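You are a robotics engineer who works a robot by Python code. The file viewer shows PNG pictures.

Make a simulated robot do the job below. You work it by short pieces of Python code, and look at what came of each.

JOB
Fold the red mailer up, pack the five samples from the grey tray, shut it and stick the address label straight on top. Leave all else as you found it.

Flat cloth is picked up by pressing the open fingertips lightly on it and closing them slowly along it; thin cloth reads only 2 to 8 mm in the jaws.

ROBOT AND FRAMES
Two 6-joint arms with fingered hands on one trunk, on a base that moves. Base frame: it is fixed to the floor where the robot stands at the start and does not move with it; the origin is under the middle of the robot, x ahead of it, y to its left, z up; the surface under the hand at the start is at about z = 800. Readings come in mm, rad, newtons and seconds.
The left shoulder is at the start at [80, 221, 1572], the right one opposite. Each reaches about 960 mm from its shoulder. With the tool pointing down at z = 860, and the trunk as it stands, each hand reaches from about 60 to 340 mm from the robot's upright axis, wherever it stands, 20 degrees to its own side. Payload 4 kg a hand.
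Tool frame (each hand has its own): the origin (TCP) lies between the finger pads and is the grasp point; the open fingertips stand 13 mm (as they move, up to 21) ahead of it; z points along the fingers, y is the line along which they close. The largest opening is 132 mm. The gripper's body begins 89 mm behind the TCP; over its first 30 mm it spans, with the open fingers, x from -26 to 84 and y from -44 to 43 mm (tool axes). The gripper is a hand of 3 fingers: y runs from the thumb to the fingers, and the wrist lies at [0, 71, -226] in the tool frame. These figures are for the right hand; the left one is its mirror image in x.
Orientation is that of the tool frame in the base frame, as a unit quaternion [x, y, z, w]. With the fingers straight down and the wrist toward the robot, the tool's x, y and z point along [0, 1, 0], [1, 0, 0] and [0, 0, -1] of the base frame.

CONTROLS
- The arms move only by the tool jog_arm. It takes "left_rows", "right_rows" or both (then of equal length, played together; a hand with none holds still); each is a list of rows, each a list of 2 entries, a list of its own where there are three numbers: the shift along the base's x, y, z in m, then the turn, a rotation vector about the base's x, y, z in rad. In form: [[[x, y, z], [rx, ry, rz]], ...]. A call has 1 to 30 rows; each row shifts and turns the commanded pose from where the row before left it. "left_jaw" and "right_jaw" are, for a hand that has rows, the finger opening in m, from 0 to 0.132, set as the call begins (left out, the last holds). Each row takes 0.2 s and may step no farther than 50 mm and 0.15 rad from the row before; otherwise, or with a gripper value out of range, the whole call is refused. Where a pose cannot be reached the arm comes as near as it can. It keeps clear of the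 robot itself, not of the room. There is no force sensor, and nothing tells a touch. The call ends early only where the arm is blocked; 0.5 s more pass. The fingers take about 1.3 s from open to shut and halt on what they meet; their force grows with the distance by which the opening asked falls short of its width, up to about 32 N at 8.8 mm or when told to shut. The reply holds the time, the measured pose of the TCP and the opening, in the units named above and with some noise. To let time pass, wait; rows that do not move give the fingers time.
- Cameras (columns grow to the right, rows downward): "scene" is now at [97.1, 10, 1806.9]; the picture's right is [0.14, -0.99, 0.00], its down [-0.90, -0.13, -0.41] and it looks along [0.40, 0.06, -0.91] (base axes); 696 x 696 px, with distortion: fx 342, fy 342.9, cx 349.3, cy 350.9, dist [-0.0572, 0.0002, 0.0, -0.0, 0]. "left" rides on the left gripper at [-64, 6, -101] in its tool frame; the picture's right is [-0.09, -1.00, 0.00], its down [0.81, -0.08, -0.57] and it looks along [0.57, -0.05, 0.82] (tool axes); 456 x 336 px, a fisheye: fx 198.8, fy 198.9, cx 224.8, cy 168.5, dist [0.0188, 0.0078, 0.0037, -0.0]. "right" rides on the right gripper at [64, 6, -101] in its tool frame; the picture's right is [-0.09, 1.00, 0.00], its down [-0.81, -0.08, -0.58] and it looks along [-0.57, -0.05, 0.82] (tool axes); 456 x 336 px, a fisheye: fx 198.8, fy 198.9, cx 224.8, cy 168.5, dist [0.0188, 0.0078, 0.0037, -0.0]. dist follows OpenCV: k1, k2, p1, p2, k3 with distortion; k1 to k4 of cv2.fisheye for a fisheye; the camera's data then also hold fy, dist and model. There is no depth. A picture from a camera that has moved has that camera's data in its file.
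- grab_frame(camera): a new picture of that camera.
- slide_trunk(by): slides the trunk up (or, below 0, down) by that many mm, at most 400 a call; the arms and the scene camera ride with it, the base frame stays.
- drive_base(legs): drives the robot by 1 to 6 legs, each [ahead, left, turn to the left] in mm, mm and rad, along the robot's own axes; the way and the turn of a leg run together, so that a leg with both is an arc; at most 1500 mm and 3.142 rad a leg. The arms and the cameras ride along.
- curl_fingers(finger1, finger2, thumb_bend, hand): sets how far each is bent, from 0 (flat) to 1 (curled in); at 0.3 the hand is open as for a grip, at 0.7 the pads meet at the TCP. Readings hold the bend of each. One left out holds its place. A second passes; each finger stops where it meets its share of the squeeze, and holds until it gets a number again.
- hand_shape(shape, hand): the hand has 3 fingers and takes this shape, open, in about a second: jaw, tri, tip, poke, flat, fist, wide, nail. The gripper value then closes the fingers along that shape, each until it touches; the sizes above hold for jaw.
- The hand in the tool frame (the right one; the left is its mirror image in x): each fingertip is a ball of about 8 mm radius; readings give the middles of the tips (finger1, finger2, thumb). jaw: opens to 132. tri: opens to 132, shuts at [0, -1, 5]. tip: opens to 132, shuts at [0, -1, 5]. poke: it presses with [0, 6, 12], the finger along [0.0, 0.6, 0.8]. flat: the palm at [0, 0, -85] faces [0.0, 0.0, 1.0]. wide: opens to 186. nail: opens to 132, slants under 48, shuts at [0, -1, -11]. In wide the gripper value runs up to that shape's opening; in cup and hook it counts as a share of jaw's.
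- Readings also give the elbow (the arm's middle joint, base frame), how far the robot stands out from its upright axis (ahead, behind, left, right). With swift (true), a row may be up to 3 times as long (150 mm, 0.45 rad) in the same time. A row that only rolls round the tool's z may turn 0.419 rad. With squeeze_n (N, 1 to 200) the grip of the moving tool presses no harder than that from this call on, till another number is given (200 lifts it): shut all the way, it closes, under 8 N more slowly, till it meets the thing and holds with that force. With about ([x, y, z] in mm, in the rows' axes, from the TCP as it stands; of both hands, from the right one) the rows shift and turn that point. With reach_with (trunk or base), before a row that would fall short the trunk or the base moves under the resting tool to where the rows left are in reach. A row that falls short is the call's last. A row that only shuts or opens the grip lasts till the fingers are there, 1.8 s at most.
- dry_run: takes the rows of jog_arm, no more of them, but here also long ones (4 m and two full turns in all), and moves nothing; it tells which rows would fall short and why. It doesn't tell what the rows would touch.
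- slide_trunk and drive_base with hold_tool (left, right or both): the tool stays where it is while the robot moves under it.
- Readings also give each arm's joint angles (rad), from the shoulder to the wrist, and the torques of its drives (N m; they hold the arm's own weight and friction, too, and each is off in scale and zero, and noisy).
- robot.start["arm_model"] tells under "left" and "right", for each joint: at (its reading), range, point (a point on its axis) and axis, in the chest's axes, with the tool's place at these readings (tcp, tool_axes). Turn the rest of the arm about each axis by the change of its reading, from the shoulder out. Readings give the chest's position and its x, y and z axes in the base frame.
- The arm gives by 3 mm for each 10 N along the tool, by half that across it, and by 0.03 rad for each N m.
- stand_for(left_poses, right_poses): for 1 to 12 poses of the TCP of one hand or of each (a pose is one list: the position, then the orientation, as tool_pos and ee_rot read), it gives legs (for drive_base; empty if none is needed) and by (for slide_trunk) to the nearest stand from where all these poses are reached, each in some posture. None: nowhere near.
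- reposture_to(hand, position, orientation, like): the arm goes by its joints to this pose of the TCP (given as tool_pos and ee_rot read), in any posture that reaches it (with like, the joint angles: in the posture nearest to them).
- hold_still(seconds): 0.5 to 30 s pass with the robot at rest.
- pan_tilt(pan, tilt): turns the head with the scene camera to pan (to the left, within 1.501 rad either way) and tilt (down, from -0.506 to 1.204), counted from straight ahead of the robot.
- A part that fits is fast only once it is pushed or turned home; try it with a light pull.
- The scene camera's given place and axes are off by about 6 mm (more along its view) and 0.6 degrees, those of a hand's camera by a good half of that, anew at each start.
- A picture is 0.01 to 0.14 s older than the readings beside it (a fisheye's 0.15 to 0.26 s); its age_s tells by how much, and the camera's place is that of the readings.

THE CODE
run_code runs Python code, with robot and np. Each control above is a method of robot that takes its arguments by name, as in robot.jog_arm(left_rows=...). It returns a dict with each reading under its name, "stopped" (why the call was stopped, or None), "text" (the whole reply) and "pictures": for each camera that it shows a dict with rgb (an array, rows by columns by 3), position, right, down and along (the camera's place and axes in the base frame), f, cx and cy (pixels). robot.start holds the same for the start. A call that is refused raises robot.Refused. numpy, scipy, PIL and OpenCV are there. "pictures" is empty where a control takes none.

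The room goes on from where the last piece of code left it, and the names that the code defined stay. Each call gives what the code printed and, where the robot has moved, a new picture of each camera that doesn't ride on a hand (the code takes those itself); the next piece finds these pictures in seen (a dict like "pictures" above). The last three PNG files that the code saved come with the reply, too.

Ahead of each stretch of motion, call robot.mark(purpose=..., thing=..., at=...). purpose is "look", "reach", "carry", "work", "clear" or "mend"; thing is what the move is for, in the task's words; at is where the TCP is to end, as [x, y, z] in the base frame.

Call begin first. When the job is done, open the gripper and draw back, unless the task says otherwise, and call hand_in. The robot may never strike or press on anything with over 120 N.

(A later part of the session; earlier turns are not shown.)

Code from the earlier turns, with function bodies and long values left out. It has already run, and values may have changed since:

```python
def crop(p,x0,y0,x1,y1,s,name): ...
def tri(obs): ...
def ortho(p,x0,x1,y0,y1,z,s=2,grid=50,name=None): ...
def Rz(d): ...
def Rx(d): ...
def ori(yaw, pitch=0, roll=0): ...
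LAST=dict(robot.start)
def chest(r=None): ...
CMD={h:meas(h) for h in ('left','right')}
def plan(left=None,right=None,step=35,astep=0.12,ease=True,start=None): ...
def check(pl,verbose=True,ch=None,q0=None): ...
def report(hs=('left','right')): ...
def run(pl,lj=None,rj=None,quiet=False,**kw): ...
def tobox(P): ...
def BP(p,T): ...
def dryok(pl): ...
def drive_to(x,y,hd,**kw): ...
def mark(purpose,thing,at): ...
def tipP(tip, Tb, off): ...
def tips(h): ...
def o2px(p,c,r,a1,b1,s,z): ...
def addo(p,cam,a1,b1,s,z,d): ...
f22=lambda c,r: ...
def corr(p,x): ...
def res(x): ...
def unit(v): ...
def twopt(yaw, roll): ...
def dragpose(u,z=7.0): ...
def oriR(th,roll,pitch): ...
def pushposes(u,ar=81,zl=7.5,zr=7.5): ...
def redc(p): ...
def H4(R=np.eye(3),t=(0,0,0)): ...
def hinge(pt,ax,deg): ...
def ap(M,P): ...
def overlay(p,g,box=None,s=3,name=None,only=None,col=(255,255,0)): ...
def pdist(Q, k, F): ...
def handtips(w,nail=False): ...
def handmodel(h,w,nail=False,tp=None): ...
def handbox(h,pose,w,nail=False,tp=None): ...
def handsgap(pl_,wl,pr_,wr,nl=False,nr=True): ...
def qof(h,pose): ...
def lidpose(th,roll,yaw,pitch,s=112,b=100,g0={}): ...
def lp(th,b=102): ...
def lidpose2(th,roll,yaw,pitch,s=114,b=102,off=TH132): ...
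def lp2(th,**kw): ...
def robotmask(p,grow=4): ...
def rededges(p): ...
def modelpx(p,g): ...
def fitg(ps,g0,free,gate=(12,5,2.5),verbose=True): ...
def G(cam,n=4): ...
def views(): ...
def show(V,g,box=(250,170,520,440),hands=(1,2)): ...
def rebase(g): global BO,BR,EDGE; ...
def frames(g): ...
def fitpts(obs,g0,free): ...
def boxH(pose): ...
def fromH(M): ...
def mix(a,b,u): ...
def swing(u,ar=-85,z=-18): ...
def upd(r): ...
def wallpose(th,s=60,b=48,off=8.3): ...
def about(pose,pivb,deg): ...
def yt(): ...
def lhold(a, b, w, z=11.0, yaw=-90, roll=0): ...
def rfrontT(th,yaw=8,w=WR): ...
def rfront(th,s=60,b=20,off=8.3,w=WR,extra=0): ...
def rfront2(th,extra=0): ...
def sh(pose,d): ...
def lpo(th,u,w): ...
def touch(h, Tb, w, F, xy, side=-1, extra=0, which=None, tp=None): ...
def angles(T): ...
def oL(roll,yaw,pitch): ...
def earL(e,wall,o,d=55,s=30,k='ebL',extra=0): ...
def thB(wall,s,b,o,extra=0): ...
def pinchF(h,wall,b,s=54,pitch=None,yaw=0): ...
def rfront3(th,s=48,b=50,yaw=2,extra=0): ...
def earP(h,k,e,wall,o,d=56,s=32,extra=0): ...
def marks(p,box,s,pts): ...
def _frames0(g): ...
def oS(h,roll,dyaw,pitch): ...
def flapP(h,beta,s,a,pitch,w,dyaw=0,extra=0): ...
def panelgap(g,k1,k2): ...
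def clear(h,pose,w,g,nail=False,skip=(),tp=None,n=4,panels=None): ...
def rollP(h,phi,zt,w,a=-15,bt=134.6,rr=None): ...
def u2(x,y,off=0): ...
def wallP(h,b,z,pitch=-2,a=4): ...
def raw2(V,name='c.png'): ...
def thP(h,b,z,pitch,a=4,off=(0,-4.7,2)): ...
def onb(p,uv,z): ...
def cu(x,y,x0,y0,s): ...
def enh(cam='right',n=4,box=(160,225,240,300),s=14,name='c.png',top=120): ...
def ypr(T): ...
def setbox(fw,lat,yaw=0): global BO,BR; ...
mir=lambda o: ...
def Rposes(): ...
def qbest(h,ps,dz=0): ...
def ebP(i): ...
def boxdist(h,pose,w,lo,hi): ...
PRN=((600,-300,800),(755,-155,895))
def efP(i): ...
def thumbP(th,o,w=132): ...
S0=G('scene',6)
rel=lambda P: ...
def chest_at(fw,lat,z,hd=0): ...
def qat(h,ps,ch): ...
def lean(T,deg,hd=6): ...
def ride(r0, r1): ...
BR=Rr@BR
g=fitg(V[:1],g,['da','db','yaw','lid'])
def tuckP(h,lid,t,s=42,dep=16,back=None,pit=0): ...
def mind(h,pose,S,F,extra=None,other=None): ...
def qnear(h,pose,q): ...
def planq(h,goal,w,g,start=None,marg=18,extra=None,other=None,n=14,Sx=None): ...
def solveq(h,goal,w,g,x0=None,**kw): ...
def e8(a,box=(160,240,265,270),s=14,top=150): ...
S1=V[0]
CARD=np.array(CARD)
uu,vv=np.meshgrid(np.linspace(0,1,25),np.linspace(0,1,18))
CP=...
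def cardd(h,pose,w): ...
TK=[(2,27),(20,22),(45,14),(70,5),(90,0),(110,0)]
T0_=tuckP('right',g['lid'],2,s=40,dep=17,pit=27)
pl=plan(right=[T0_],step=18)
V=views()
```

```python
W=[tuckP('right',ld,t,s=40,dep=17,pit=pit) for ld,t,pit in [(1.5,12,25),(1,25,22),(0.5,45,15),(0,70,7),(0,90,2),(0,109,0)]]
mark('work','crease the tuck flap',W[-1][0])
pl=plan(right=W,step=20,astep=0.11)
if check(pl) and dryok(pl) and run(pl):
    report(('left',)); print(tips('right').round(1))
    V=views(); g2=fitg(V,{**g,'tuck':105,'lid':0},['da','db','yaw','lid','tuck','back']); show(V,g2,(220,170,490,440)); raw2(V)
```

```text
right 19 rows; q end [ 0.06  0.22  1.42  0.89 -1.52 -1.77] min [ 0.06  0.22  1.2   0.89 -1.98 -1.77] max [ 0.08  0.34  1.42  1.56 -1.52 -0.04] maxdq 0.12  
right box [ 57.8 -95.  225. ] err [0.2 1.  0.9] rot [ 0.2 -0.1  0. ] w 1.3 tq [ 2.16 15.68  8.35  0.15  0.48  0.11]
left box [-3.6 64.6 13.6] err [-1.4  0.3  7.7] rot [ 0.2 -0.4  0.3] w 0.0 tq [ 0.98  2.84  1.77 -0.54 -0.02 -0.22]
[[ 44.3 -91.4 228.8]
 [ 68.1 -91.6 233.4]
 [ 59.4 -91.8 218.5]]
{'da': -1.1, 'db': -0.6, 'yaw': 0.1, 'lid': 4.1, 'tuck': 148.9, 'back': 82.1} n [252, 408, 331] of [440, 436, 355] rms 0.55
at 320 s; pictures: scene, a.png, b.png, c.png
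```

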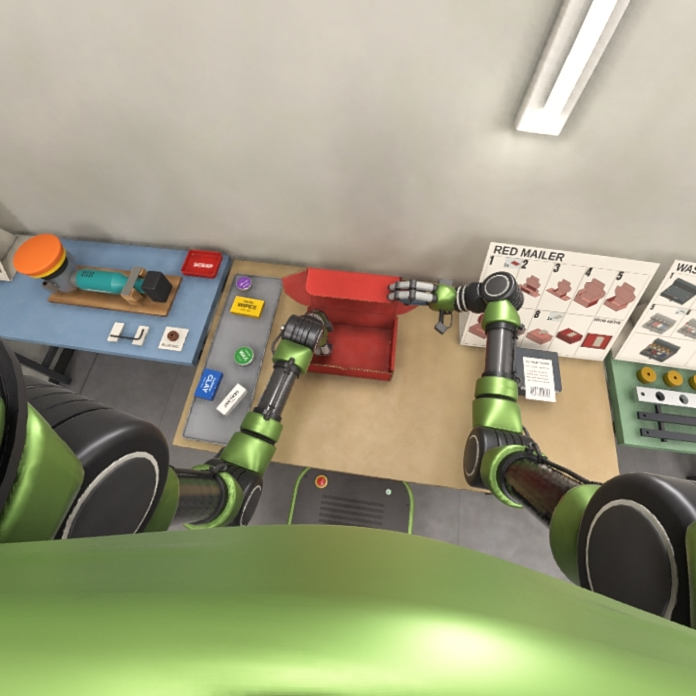

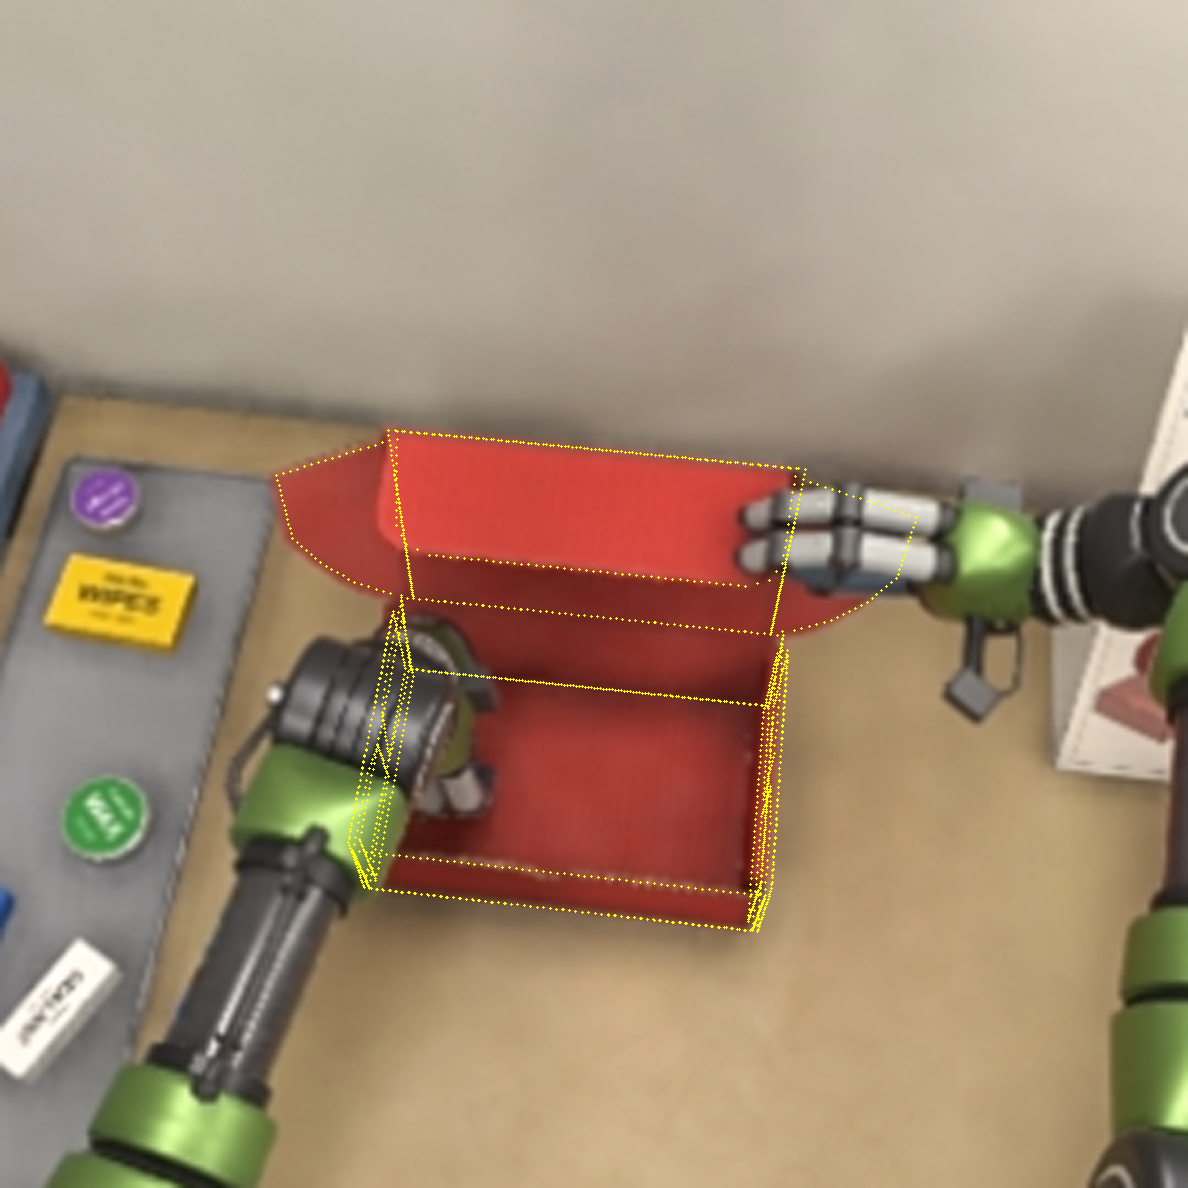

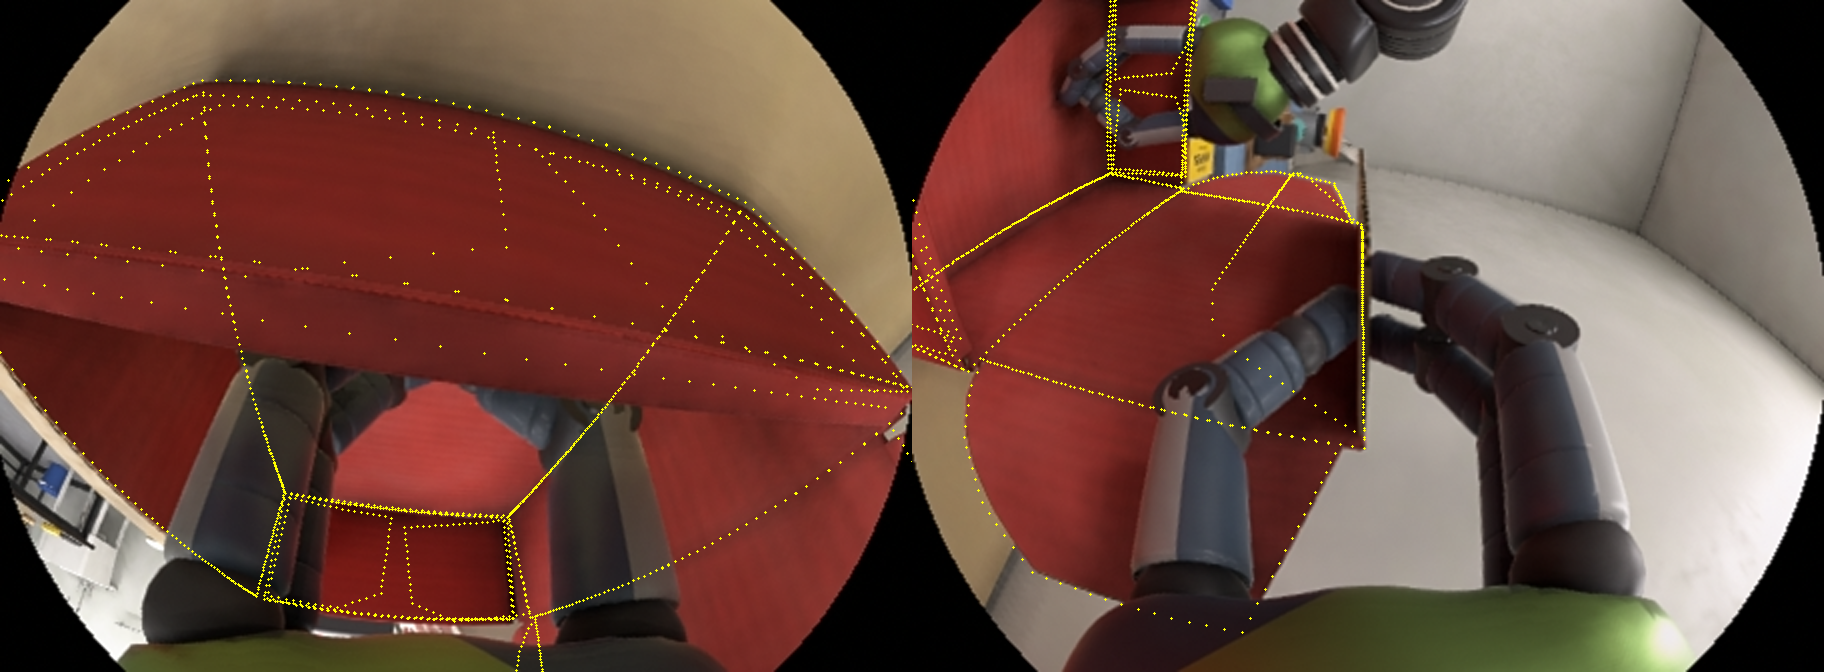

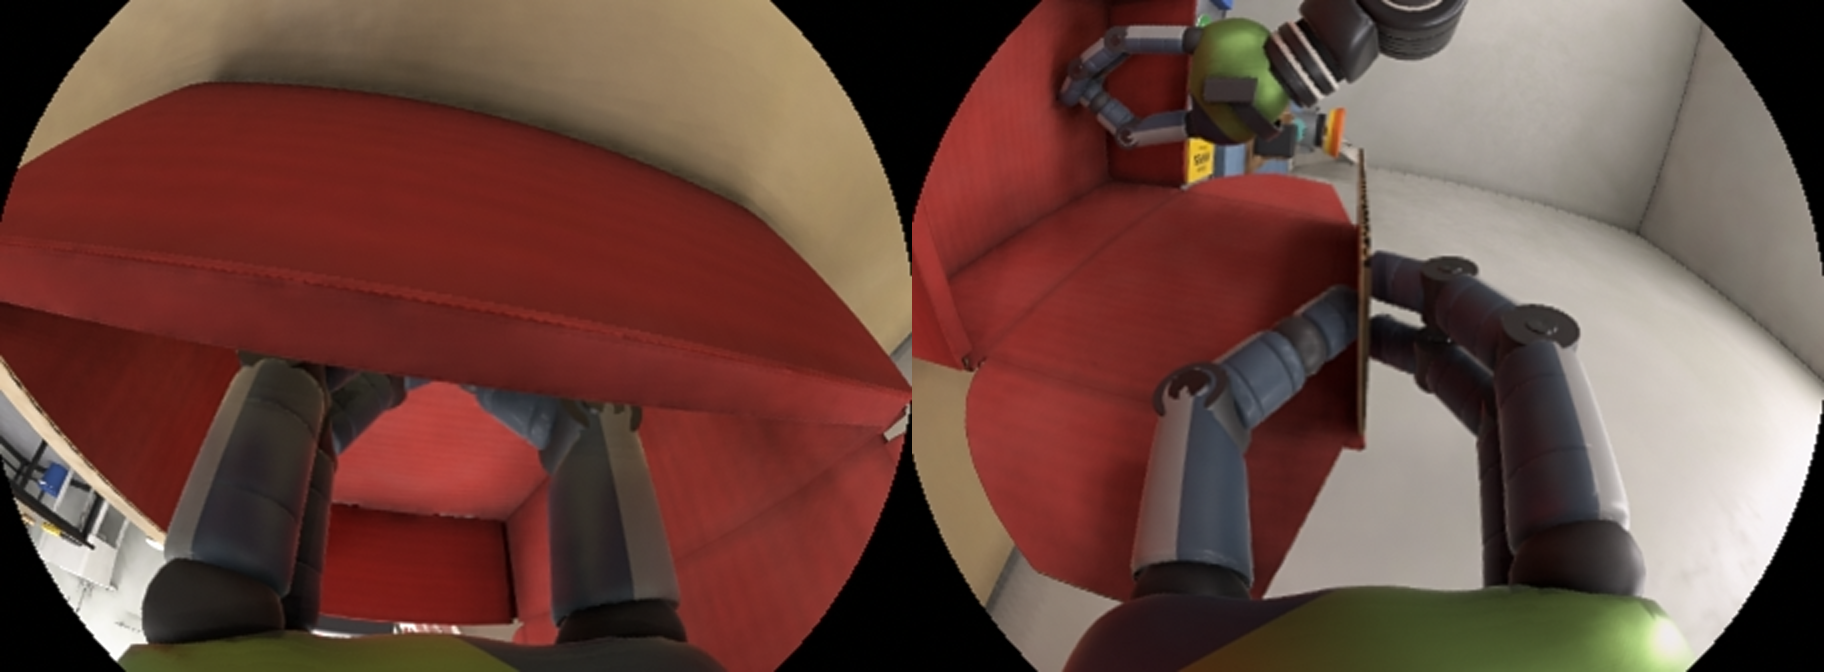

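```python
def dustP(h,lid,f,gam=45,u=108,d=47,thumb_out=True,pit=0,df=0,back=None):
    sb=1 if h=='left' else -1; k='dustL' if sb>0 else 'dustR'
    gg={'back':g['back'] if back is None else back,'lid':lid}
    F=frames({**gg,k:f})[k]; Fo=frames({**gg,k:f+df})[k]
    z=Fo[:3,:3]@np.array([-np.cos(np.radians(gam)),-sb*np.sin(np.radians(gam)),0]); y=Fo[:3,2]*(1 if thumb_out else -1)
    T=np.array([np.cross(y,z),y,z]).T@Rx(-pit)
    return tipP(ap(F,(156+u,sb*(114+d),1.5)),T,(0,0,4.0))
ch=chest(); SK=('f1tip','f2tip','thtip')
for to in (True,False):
  for gam in (25,45):
    print('=== thumb_out',to,'gam',gam)
    for lid,f,pit in ([(2,0,0),(2,45,-8),(2,97,-15),(30,97,-15),(55,97,-15)] if to else [(2,0,27),(2,45,15),(2,97,0),(30,97,0),(55,97,0)]):
        gg={**g,'lid':lid,'tuck':55,'dustL':max(f,12),'dustR':f}
        pL=dustP('left',lid,max(f,12),gam,thumb_out=to,pit=pit); pR=dustP('right',lid,f,gam,thumb_out=to,pit=pit)
        print(lid,f,'L',qat('left',pL,ch),'R',qat('right',pR,ch),clear('right',pR,3,gg,n=2,panels=['lid','tuck','front','outR','back']),handsgap(pL,3,pR,3,nr=False)[0],tobox(pR[0]+pR[1]@[0,71,-226]).round(0))
```

```text
=== thumb_out True gam 25
2 0 L [ 0.22  0.14  1.84  0.33 -1.28 -2.94] R [-0.08  0.22  1.73  0.31 -1.24 -2.91] [('lid/f2tip', 27.6), ('tuck/f2tip', 50.3)] 281 [  25. -258.  396.]
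2 45 L [-0.03 -0.07  2.06 -0.4  -1.19 -2.12] R [-0.41  0.03  1.95 -0.62 -1.34 -1.84] [('tuck/f2prox', 25.2), ('lid/f2tip', 27.1)] 164 [ -75. -140.  389.]
2 97 L [-0.42  0.17  1.74 -1.1  -1.99 -1.24] R [-0.68  0.36  1.46 -1.07 -2.14 -1.05] LIM [('tuck/f2prox', -3.0), ('lid/f2tip', 24.0)] -78 [-21.  29. 374.]
30 97 L [-0.59 -0.15  1.84 -1.17 -1.82 -0.59] R [-0.87  0.09  1.58 -1.15 -2.02 -0.47] LIM [('tuck/f2prox', -3.0), ('lid/f2tip', 24.0)] -78 [-148.   29.  289.]
55 97 L [-0.74 -0.24  1.57 -1.3  -1.74  0.13] R [-1.01  0.04  1.3  -1.23 -1.95  0.2 ] [('tuck/f2prox', -3.0), ('outR/thtip', 23.3)] -78 [-215.   29.  171.]
=== thumb_out True gam 45
2 0 L [ 0.38  0.12  1.73 -2.41  1.2   0.13] R [ 0.07  0.19  1.63  0.71 -1.15 -2.99] [('lid/f2tip', 29.8), ('tuck/f2tip', 51.0)] 286 [  24. -324.  350.]
2 45 L [ 0.11 -0.22  2.07 -0.16 -0.82 -2.04] R [-0.34 -0.15  2.01 -0.57 -0.97 -1.58] [('lid/f2tip', 28.9), ('tuck/f2prox', 45.0)] 225 [-120. -184.  347.]
2 97 L [-0.5   0.02  1.8  -1.19 -1.86 -0.87] R [-0.77  0.24  1.52 -1.18 -2.04 -0.73] LIM [('tuck/f2prox', 24.4), ('lid/f2tip', 25.6)] -69 [-80.  36. 335.]
30 97 L [-0.68 -0.2   1.71 -1.32 -1.77 -0.14] R [-0.95  0.06  1.43 -1.28 -1.98 -0.06] [('tuck/f2prox', 24.4), ('lid/f2tip', 25.6)] -69 [-182.   36.  228.]
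55 97 L [-0.77 -0.15  1.26 -1.43 -1.79  0.61] R [-1.03  0.16  0.92 -1.31 -1.97  0.69] [('front/f1prox', 5.1), ('outR/thprox', 12.7)] -69 [-220.   36.  101.]
=== thumb_out False gam 25
2 0 L [ 0.23  0.22  1.75  0.52 -2.18  0.22] LIM R [-0.07  0.3   1.64  0.52 -2.13  0.24] LIM [('lid/f1tip', 29.2), ('tuck/cam', 33.2)] 244 [  55. -261.  401.]
2 45 L [ 0.18  0.14  1.86  0.68 -2.07  0.86] LIM R [-0.16  0.16  1.84  0.65 -1.9   1.08] [('tuck/cam', 26.5), ('lid/f1tip', 28.6)] 208 [  -2. -226.  407.]
2 97 L [ 0.05 -0.01  2.02  0.65 -1.55  1.67] R [-0.33  0.06  1.94  0.48 -1.38  1.91] [('tuck/palm', 8.0), ('lid/f1tip', 27.6)] 104 [ -55. -167.  399.]
30 97 L [ 0.06 -0.42  2.08  0.89 -0.93  1.04] R [-0.49 -0.32  2.01  0.41 -0.64  1.63] [('tuck/palm', 8.0), ('lid/f1tip', 27.6)] 104 [-190. -167.  295.]
55 97 L [ 0.08 -0.51  1.71 -1.34  0.72  2.97] R [-0.63 -0.4   1.65 -0.2   0.19  2.  ] [('tuck/palm', 8.0), ('outR/f2tip', 11.2)] 104 [-256. -167.  159.]
=== thumb_out False gam 45
2 0 L [ 0.38  0.2   1.64  0.84 -2.11  0.13] LIM R [ 0.07  0.27  1.53  0.84 -2.05  0.14] LIM [('lid/f1tip', 32.7), ('tuck/f1tip', 51.2)] 295 [  54. -329.  354.]
2 45 L [ 0.33  0.01  1.88  0.92 -1.88  0.61] R [-0.05 -0.01  1.9   0.85 -1.64  0.82] [('lid/f1tip', 31.5), ('tuck/cam', 44.5)] 225 [ -52. -274.  360.]
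2 97 L [ 0.02 -0.22  2.1   0.67 -1.16  1.37] R [-0.41 -0.13  2.01  0.37 -0.98  1.74] [('tuck/cam', 26.2), ('lid/f1tip', 29.8)] 101 [-122. -159.  355.]
30 97 L [ 0.03 -0.5   1.92  1.4  -0.62  0.31] R [-0.59 -0.38  1.85  0.45 -0.13  1.37] [('tuck/cam', 26.2), ('lid/f1tip', 29.8)] 101 [-228. -159.  226.]
55 97 L [ 0.02 -0.4   1.38 -0.79  0.93  2.22] R [-0.68 -0.28  1.3   0.06  0.69  1.52] [('outR/f2prox', 6.3), ('front/f2prox', 7.4)] 101 [-261. -159.   79.]
at 320 s; pictures: none, as the robot has not moved
```

```python
for gam in (35,45):
    print('=== gam',gam)
    for lid,f,pit,df in [(2,0,0,0),(2,0,-10,15),(2,20,0,0),(2,45,5,0),(2,75,15,0),(2,102,22,0),(25,102,22,0),(50,102,22,0)]:
        gg={**g,'lid':lid,'tuck':55,'dustL':max(f,12),'dustR':f}
        pL=dustP('left',lid,max(f,12),gam,pit=pit,df=df); pR=dustP('right',lid,f,gam,pit=pit,df=df)
        print(lid,f,'L',qat('left',pL,ch),'R',qat('right',pR,ch),clear('right',pR,3,gg,n=2,panels=['lid','tuck','front','outR','back']),handsgap(pL,3,pR,3,nr=False)[0],tobox(pR[0]+pR[1]@[0,71,-226]).round(0),cardd('right',pR,3)[0])
```

```text
=== gam 35
2 0 L [ 0.3   0.13  1.79  0.53 -1.24 -2.97] R [-0.    0.2   1.69  0.51 -1.19 -2.94] [('lid/f2tip', 28.6), ('tuck/f2tip', 51.2)] 283 [  25. -293.  376.] 69
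2 0 L [ 0.2  -0.06  1.97  0.16 -0.95 -2.58] R [-0.11  0.02  1.88  0.11 -0.93 -2.52] [('lid/f2tip', 25.0), ('tuck/f2tip', 48.0)] 277 [ -43. -251.  365.] 112
2 20 L [ 0.28  0.06  1.87  0.41 -1.18 -2.82] R [-0.09  0.06  1.88  0.16 -1.1  -2.5 ] [('lid/f2tip', 28.6), ('tuck/f2prox', 49.3)] 275 [ -32. -258.  378.] 112
2 45 L [ 0.16 -0.05  2.02  0.03 -1.17 -2.3 ] R [-0.24 -0.01  1.98 -0.24 -1.2  -1.95] [('lid/f2tip', 29.1), ('tuck/f2prox', 35.1)] 237 [ -69. -207.  384.] 130
2 75 L [ 0.01 -0.1   2.08 -0.29 -1.35 -1.71] R [-0.39 -0.01  1.99 -0.49 -1.47 -1.41] [('tuck/f2prox', 21.9), ('lid/f2tip', 29.9)] 178 [ -85. -153.  388.] 156
2 102 L [-0.17 -0.09  2.08 -0.51 -1.57 -1.19] R [-0.53  0.04  1.93 -0.62 -1.72 -0.94] [('tuck/f2prox', 13.6), ('lid/f2tip', 26.7)] 75 [-89. -96. 388.] 186
25 102 L [-0.26 -0.42  2.07 -0.78 -1.02 -0.69] R [-0.71 -0.23  1.93 -0.92 -1.36 -0.44] [('tuck/f2prox', 13.6), ('lid/f2tip', 26.7)] 75 [-196.  -96.  295.] 199
50 102 L [-0.37 -0.49  1.7   1.51  0.81 -2.74] R [-0.88 -0.29  1.56 -1.44 -1.25  0.33] [('tuck/f2prox', 13.6), ('lid/f2tip', 26.7)] 75 [-262.  -96.  156.] 198
=== gam 45
2 0 L [ 0.38  0.12  1.73 -2.41  1.2   0.13] R [ 0.07  0.19  1.63  0.71 -1.15 -2.99] [('lid/f2tip', 29.8), ('tuck/f2tip', 51.0)] 286 [  24. -324.  350.] 58
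2 0 L [ 0.28 -0.09  1.94  0.38 -0.85 -2.64] R [-0.04 -0.01  1.85  0.32 -0.82 -2.57] [('lid/f2tip', 26.0), ('tuck/f2tip', 48.7)] 280 [ -51. -279.  342.] 101
2 20 L [ 0.36  0.04  1.82  0.62 -1.12 -2.87] R [-0.01  0.01  1.86  0.36 -0.97 -2.56] [('lid/f2tip', 29.8), ('tuck/f2tip', 50.6)] 277 [ -44. -287.  353.] 103
2 45 L [ 0.24 -0.12  2.01  0.21 -1.   -2.34] R [-0.19 -0.1   1.99 -0.15 -0.99 -1.91] [('lid/f2tip', 30.4), ('tuck/f2prox', 44.5)] 247 [ -92. -229.  358.] 128
2 75 L [ 0.03 -0.2   2.11 -0.26 -1.1  -1.65] R [-0.4  -0.11  2.02 -0.54 -1.25 -1.28] [('lid/f2tip', 31.5), ('tuck/f2prox', 33.6)] 182 [-117. -161.  363.] 156
2 102 L [-0.21 -0.19  2.1  -0.61 -1.37 -1.05] R [-0.59 -0.04  1.94 -0.75 -1.57 -0.8 ] [('tuck/f2prox', 26.2), ('lid/f2tip', 28.4)] 62 [-121.  -89.  362.] 187
25 102 L [-0.31 -0.46  1.99 -1.04 -0.91 -0.38] R [-0.77 -0.26  1.85 -1.12 -1.3  -0.22] [('tuck/f2prox', 26.2), ('lid/f2tip', 28.4)] 62 [-216.  -89.  259.] 200
50 102 L [-0.41 -0.43  1.53  1.26  0.96 -2.44] R [-0.91 -0.23  1.38  1.52  1.35 -2.58] [('front/f1prox', 18.5), ('tuck/f2prox', 26.2)] 62 [-264.  -89.  115.] 198
at 320 s; pictures: none, as the robot has not moved
```

```python
S1=G('scene',6)
crop(S1,185,268,285,428,8,'a.png'); ortho(S1,360,840,470,720,820,2.6,50,'b.png');
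```

```text
at 320 s; pictures: a.png, b.png
```

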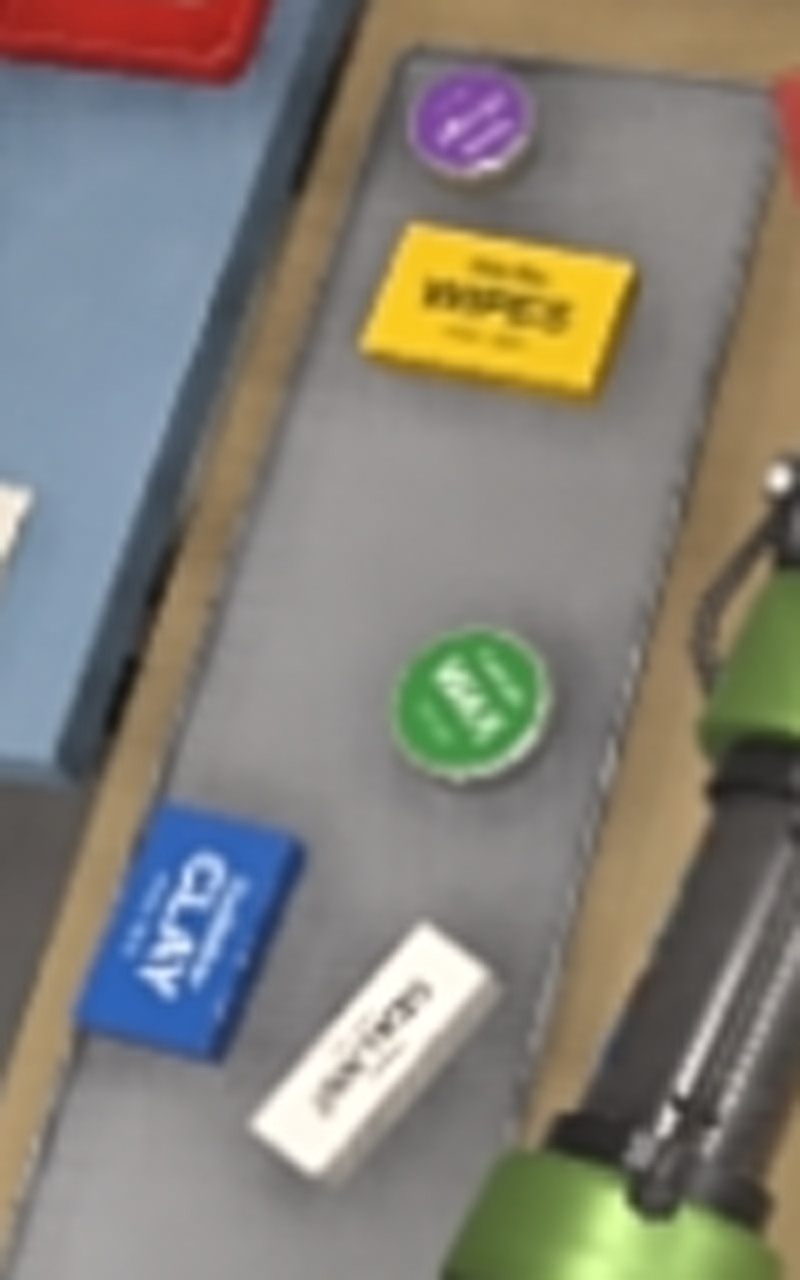

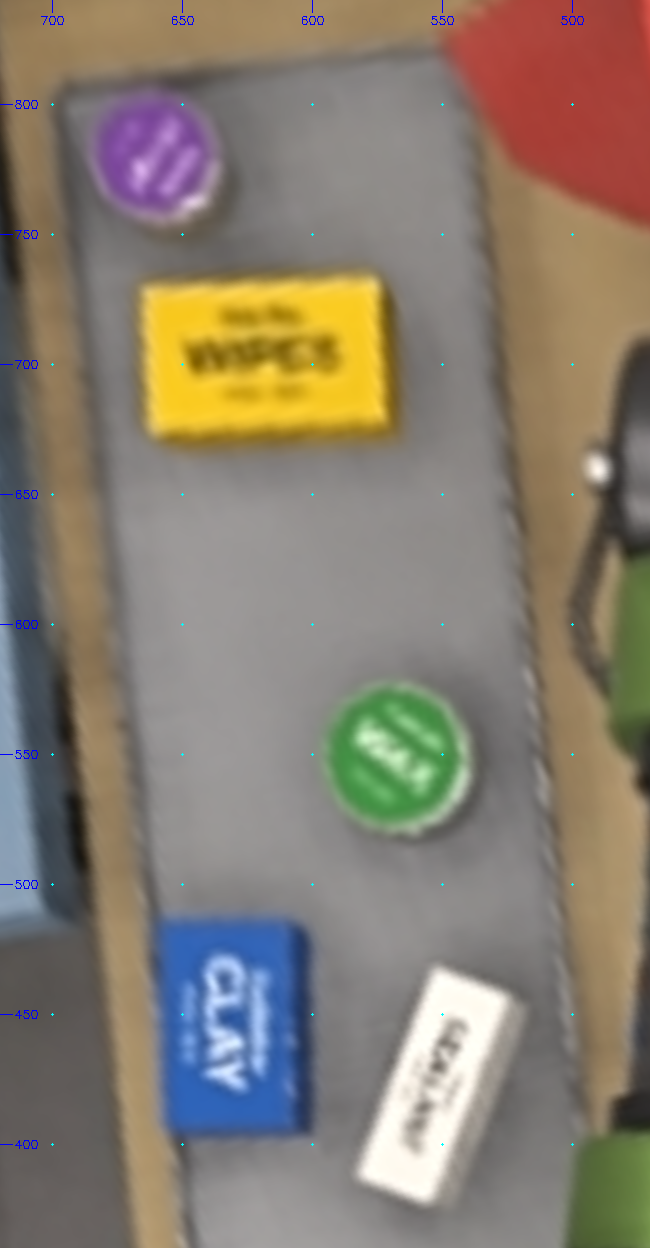

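```python
r1=tuckP('right',0,80,s=40,dep=14,pit=0); r2=tuckP('right',0,68,s=42,dep=-35,pit=6)
mark('clear','let go of the tuck flap',r2[0])
pl=plan(right=[r1,r2],step=20,astep=0.13)
if check(pl) and run(pl,rj=42):
    V=views(); g2=fitg(V,{**g,'tuck':55,'lid':0},['da','db','yaw','lid','tuck']); show(V,g2,(220,170,490,440)); raw2(V)
```

```text
right 8 rows; q end [ 0.17  0.36  1.23  1.   -1.99 -1.27] min [ 0.06  0.24  1.23  0.88 -1.99 -1.72] max [ 0.17  0.36  1.42  1.   -1.56 -1.27] maxdq 0.10  
right box [  57.9 -148.   253.4] err [-0.5 -0.   0.9] rot [ 0.1 -0.1 -0.2] w 42.9 tq [ 0.26 18.91  8.51  1.11 -0.14  0.07]
{'da': -0.1, 'db': -0.7, 'yaw': -0.4, 'lid': 1.2, 'tuck': 55.1} n [277, 408, 410] of [466, 436, 412] rms 0.53
at 323 s; pictures: scene, a.png, b.png, c.png
```

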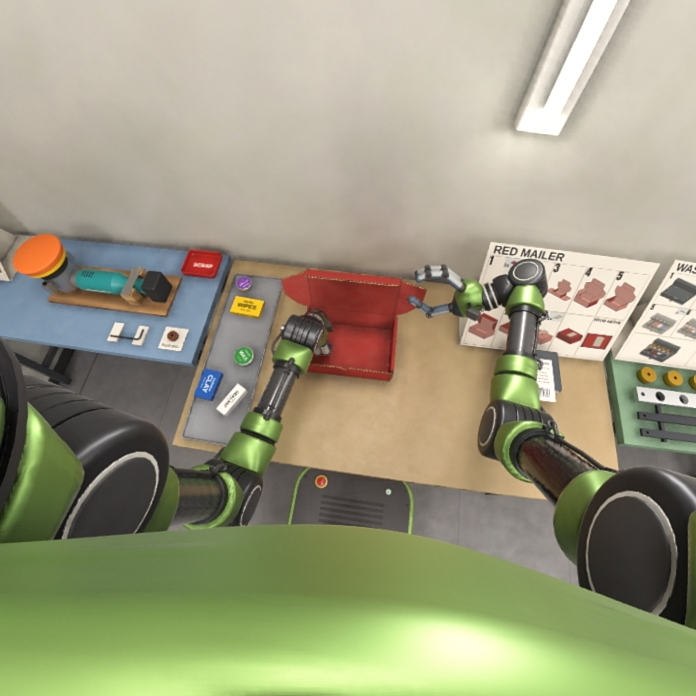

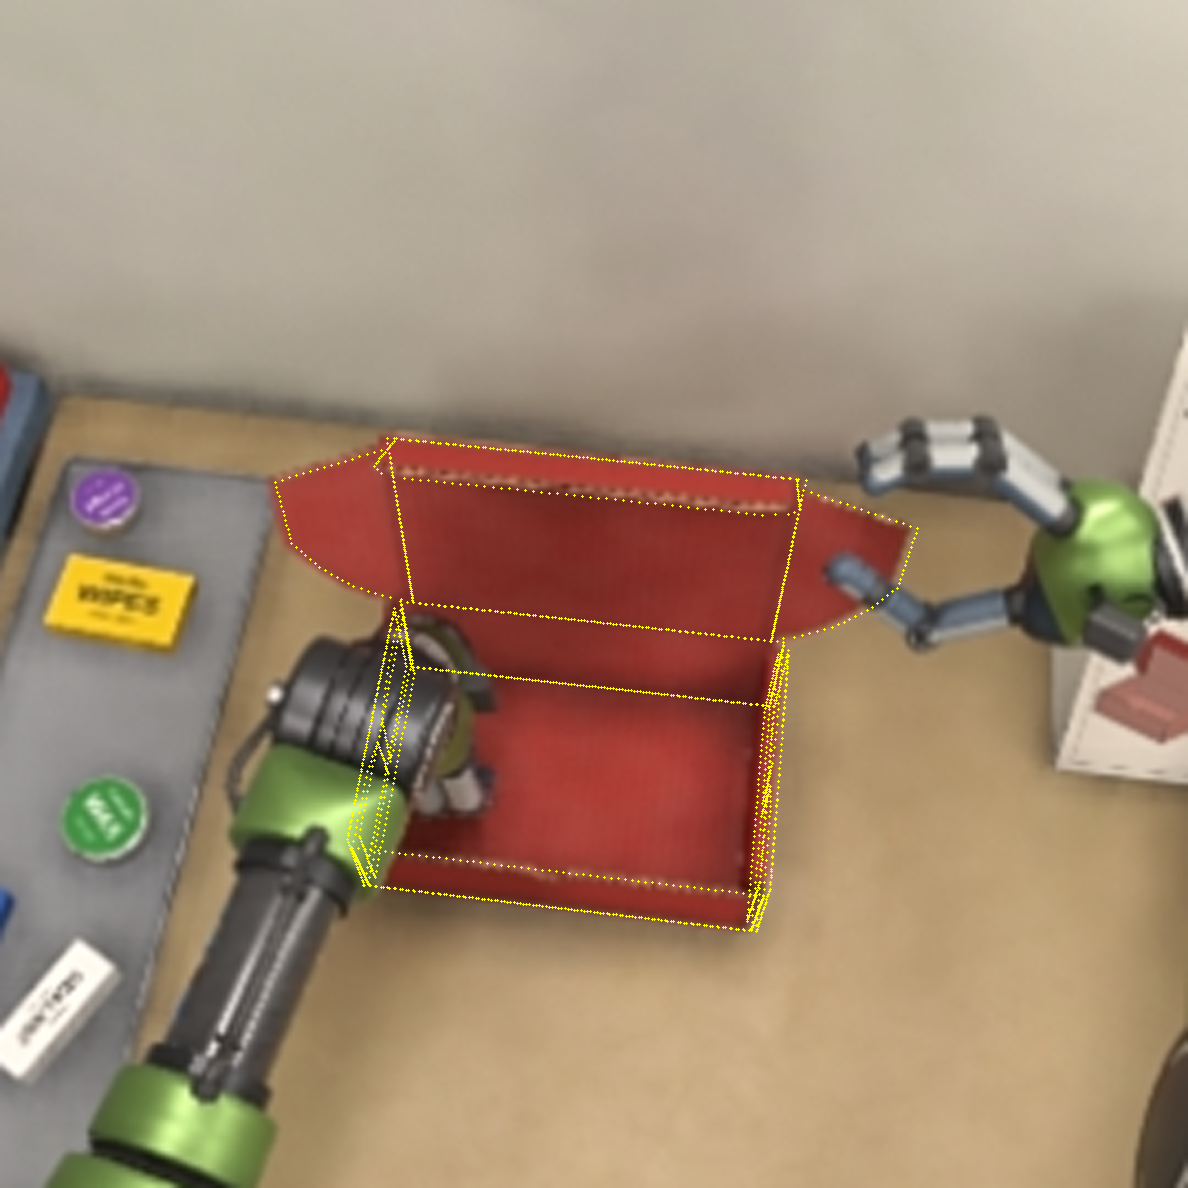

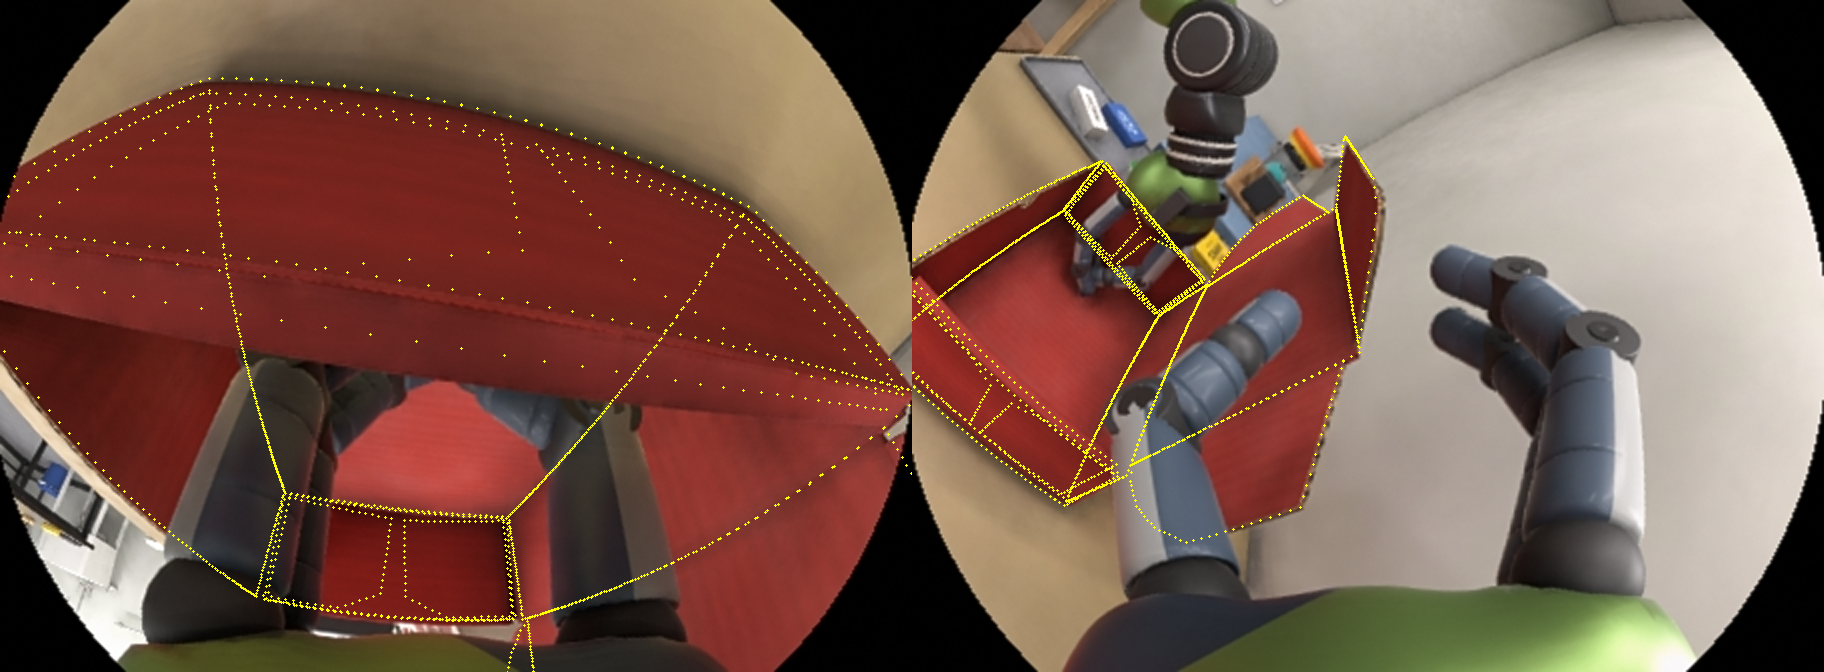

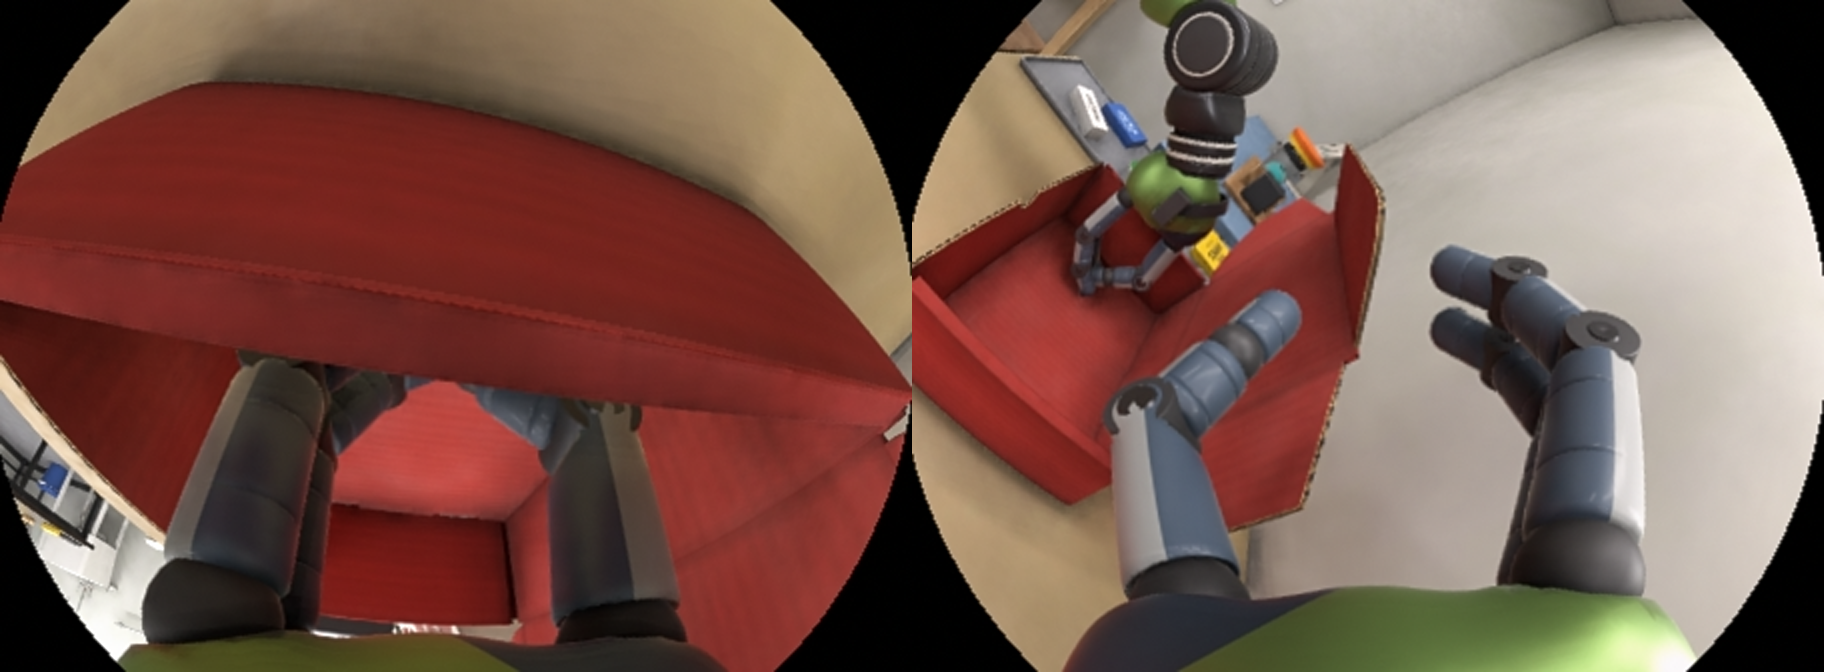

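```python
g.update(tuck=55,lid=1.2,da=0,db=-0.3,yaw=-0.1)
def backoff(ps,d): return (ps[0]-ps[1][:,2]*d,ps[1])
Rwait=backoff(dustP('right',1.2,0,43,pit=-8,df=10),58)
RW=solveq('right',Rwait,50,g,extra=[PRN],n=8)
print(min(cardd('right',p_,50) for p_ in RW),min(clear('right',p_,50,g,n=1)[0][1] for p_ in RW))
def pickT(yaw,ln): return Rz(yaw+90)@oL(ln,-90,0)
Tw=pickT(-88,12); Ghov=(np.array([703,619,817.])+[-14,0,72],Tw)
Lup=sh(CMD['left'],(-10,-2,100)); Lup=(Lup[0],BR@ori(-160,-4,7))
TRAY=((300,480,800),(830,705,835))
LW=solveq('left',Ghov,115,g,start=Lup,extra=[TRAY],n=10,marg=22)
pl=plan(left=[Lup]+LW)
for p_ in pl['left']: print(tobox(p_[0]).round(0),clear('left',p_,115 if tobox(p_[0])[2]>100 or tobox(p_[0])[1]>90 else 0,g,n=2),qat('left',p_,chest()))
check(plan(right=RW))
```

```text
(76, 'palm') 17.8
[-4. 64. 22.] [('base/f1tip', 5.0), ('table/f1tip', 8.0)] [-0.19 -0.11  1.68 -0.17 -0.86 -2.66]
[-7. 63. 55.] [('front/f1mid', 20.6), ('inL/thmid', 30.8)] [-0.23 -0.13  1.79 -0.27 -0.96 -2.54]
[-10.  63.  88.] [('front/f1mid', 36.7), ('stripL/f1tip', 38.3)] [-0.27 -0.14  1.89 -0.36 -1.07 -2.43]
[-13.  70. 108.] [('front/f1tip', 13.7), ('lid/thtip', 28.8)] [-0.27 -0.14  1.95 -0.41 -1.16 -2.36]
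[-13.  87. 112.] [('front/f1tip', 19.8), ('stripL/thtip', 23.5)] [-0.23 -0.14  1.96 -0.42 -1.21 -2.31]
[-10. 105. 115.] [('front/f1tip', 25.4), ('dustL/thtip', 27.0)] [-0.18 -0.13  1.96 -0.43 -1.26 -2.25]
[ -5. 124. 115.] [('dustL/thmid', 22.2), ('front/f1tip', 31.5)] [-0.13 -0.1   1.95 -0.44 -1.31 -2.2 ]
[  3. 145. 114.] [('dustL/thmid', 26.4), ('inL/f1tip', 27.4)] [-0.08 -0.08  1.92 -0.46 -1.34 -2.14]
[ 13. 169. 112.] [('stripL/f1tip', 22.6), ('inL/f1tip', 22.7)] [-0.03 -0.04  1.88 -0.48 -1.36 -2.09]
[ 26. 195. 109.] [('outL/f2tip', 23.9), ('stripL/f2tip', 23.9)] [ 0.03 -0.    1.83 -0.5  -1.38 -2.03]
[ 40. 224. 105.] [('stripL/f2tip', 34.4), ('outL/f2tip', 34.4)] [ 0.08  0.04  1.76 -0.53 -1.38 -1.97]
[ 54. 253. 100.] [('dustL/f2mid', 25.9), ('stripL/f2tip', 56.8)] [ 0.14  0.09  1.69 -0.55 -1.38 -1.92]
[ 67. 283.  96.] [('dustL/f2mid', 31.3), ('tuck/wrist', 74.5)] [ 0.18  0.13  1.62 -0.58 -1.36 -1.87]
[ 79. 313.  91.] [('dustL/f2mid', 56.0), ('table/f1tip', 77.0)] [ 0.23  0.18  1.54 -0.6  -1.33 -1.81]
[ 86. 328.  89.] [('dustL/f2mid', 71.0), ('table/f1tip', 74.1)] [ 0.25  0.2   1.5  -0.61 -1.31 -1.79]
right 20 rows; q end [ 0.09  0.05  1.94  0.47 -1.09 -2.74] min [ 0.09  0.05  1.27  0.47 -1.98 -2.74] max [ 0.2   0.35  1.94  0.98 -1.09 -1.3 ] maxdq 0.08
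at 323 s; pictures: none, as the robot has not moved
```

```python
mark('reach','the WIPES sample',Ghov[0]+[14,0,-72])
pR=plan(right=RW,astep=0.145)['right']; pL=plan(left=[Lup]+LW,step=33)['left']
N=max(len(pR),len(pL)); pR+=[pR[-1]]*(N-len(pR)); pL+=[pL[-1]]*(N-len(pL)); print(N)
if dryok({'left':pL,'right':pR}) and run({'left':pL[:4],'right':pR[:4]},rj=50,quiet=True): run({'left':pL[4:],'right':pR[4:]},lj=115)
V=views(); crop(V[1],0,0,456,336,3.5,'a.png'); ortho(V[1],640,830,540,710,820,6,10,'b.png'); raw2(V)
```

```text
17
left box [ 83.4 330.3  88. ] err [-2.2  2.3 -1. ] rot [-0.2  0.1  0.3] w 116.0 tq [-0.45 12.19  6.99 -0.6   0.19 -0.07]
right box [  76.1 -199.3  231.6] err [-0.9  1.4  0.8] rot [0.1 0.1 0.4] w 50.2 tq [ 1.5  12.66  9.1   0.71  0.55  0.23]
at 329 s; pictures: scene, a.png, b.png, c.png
```

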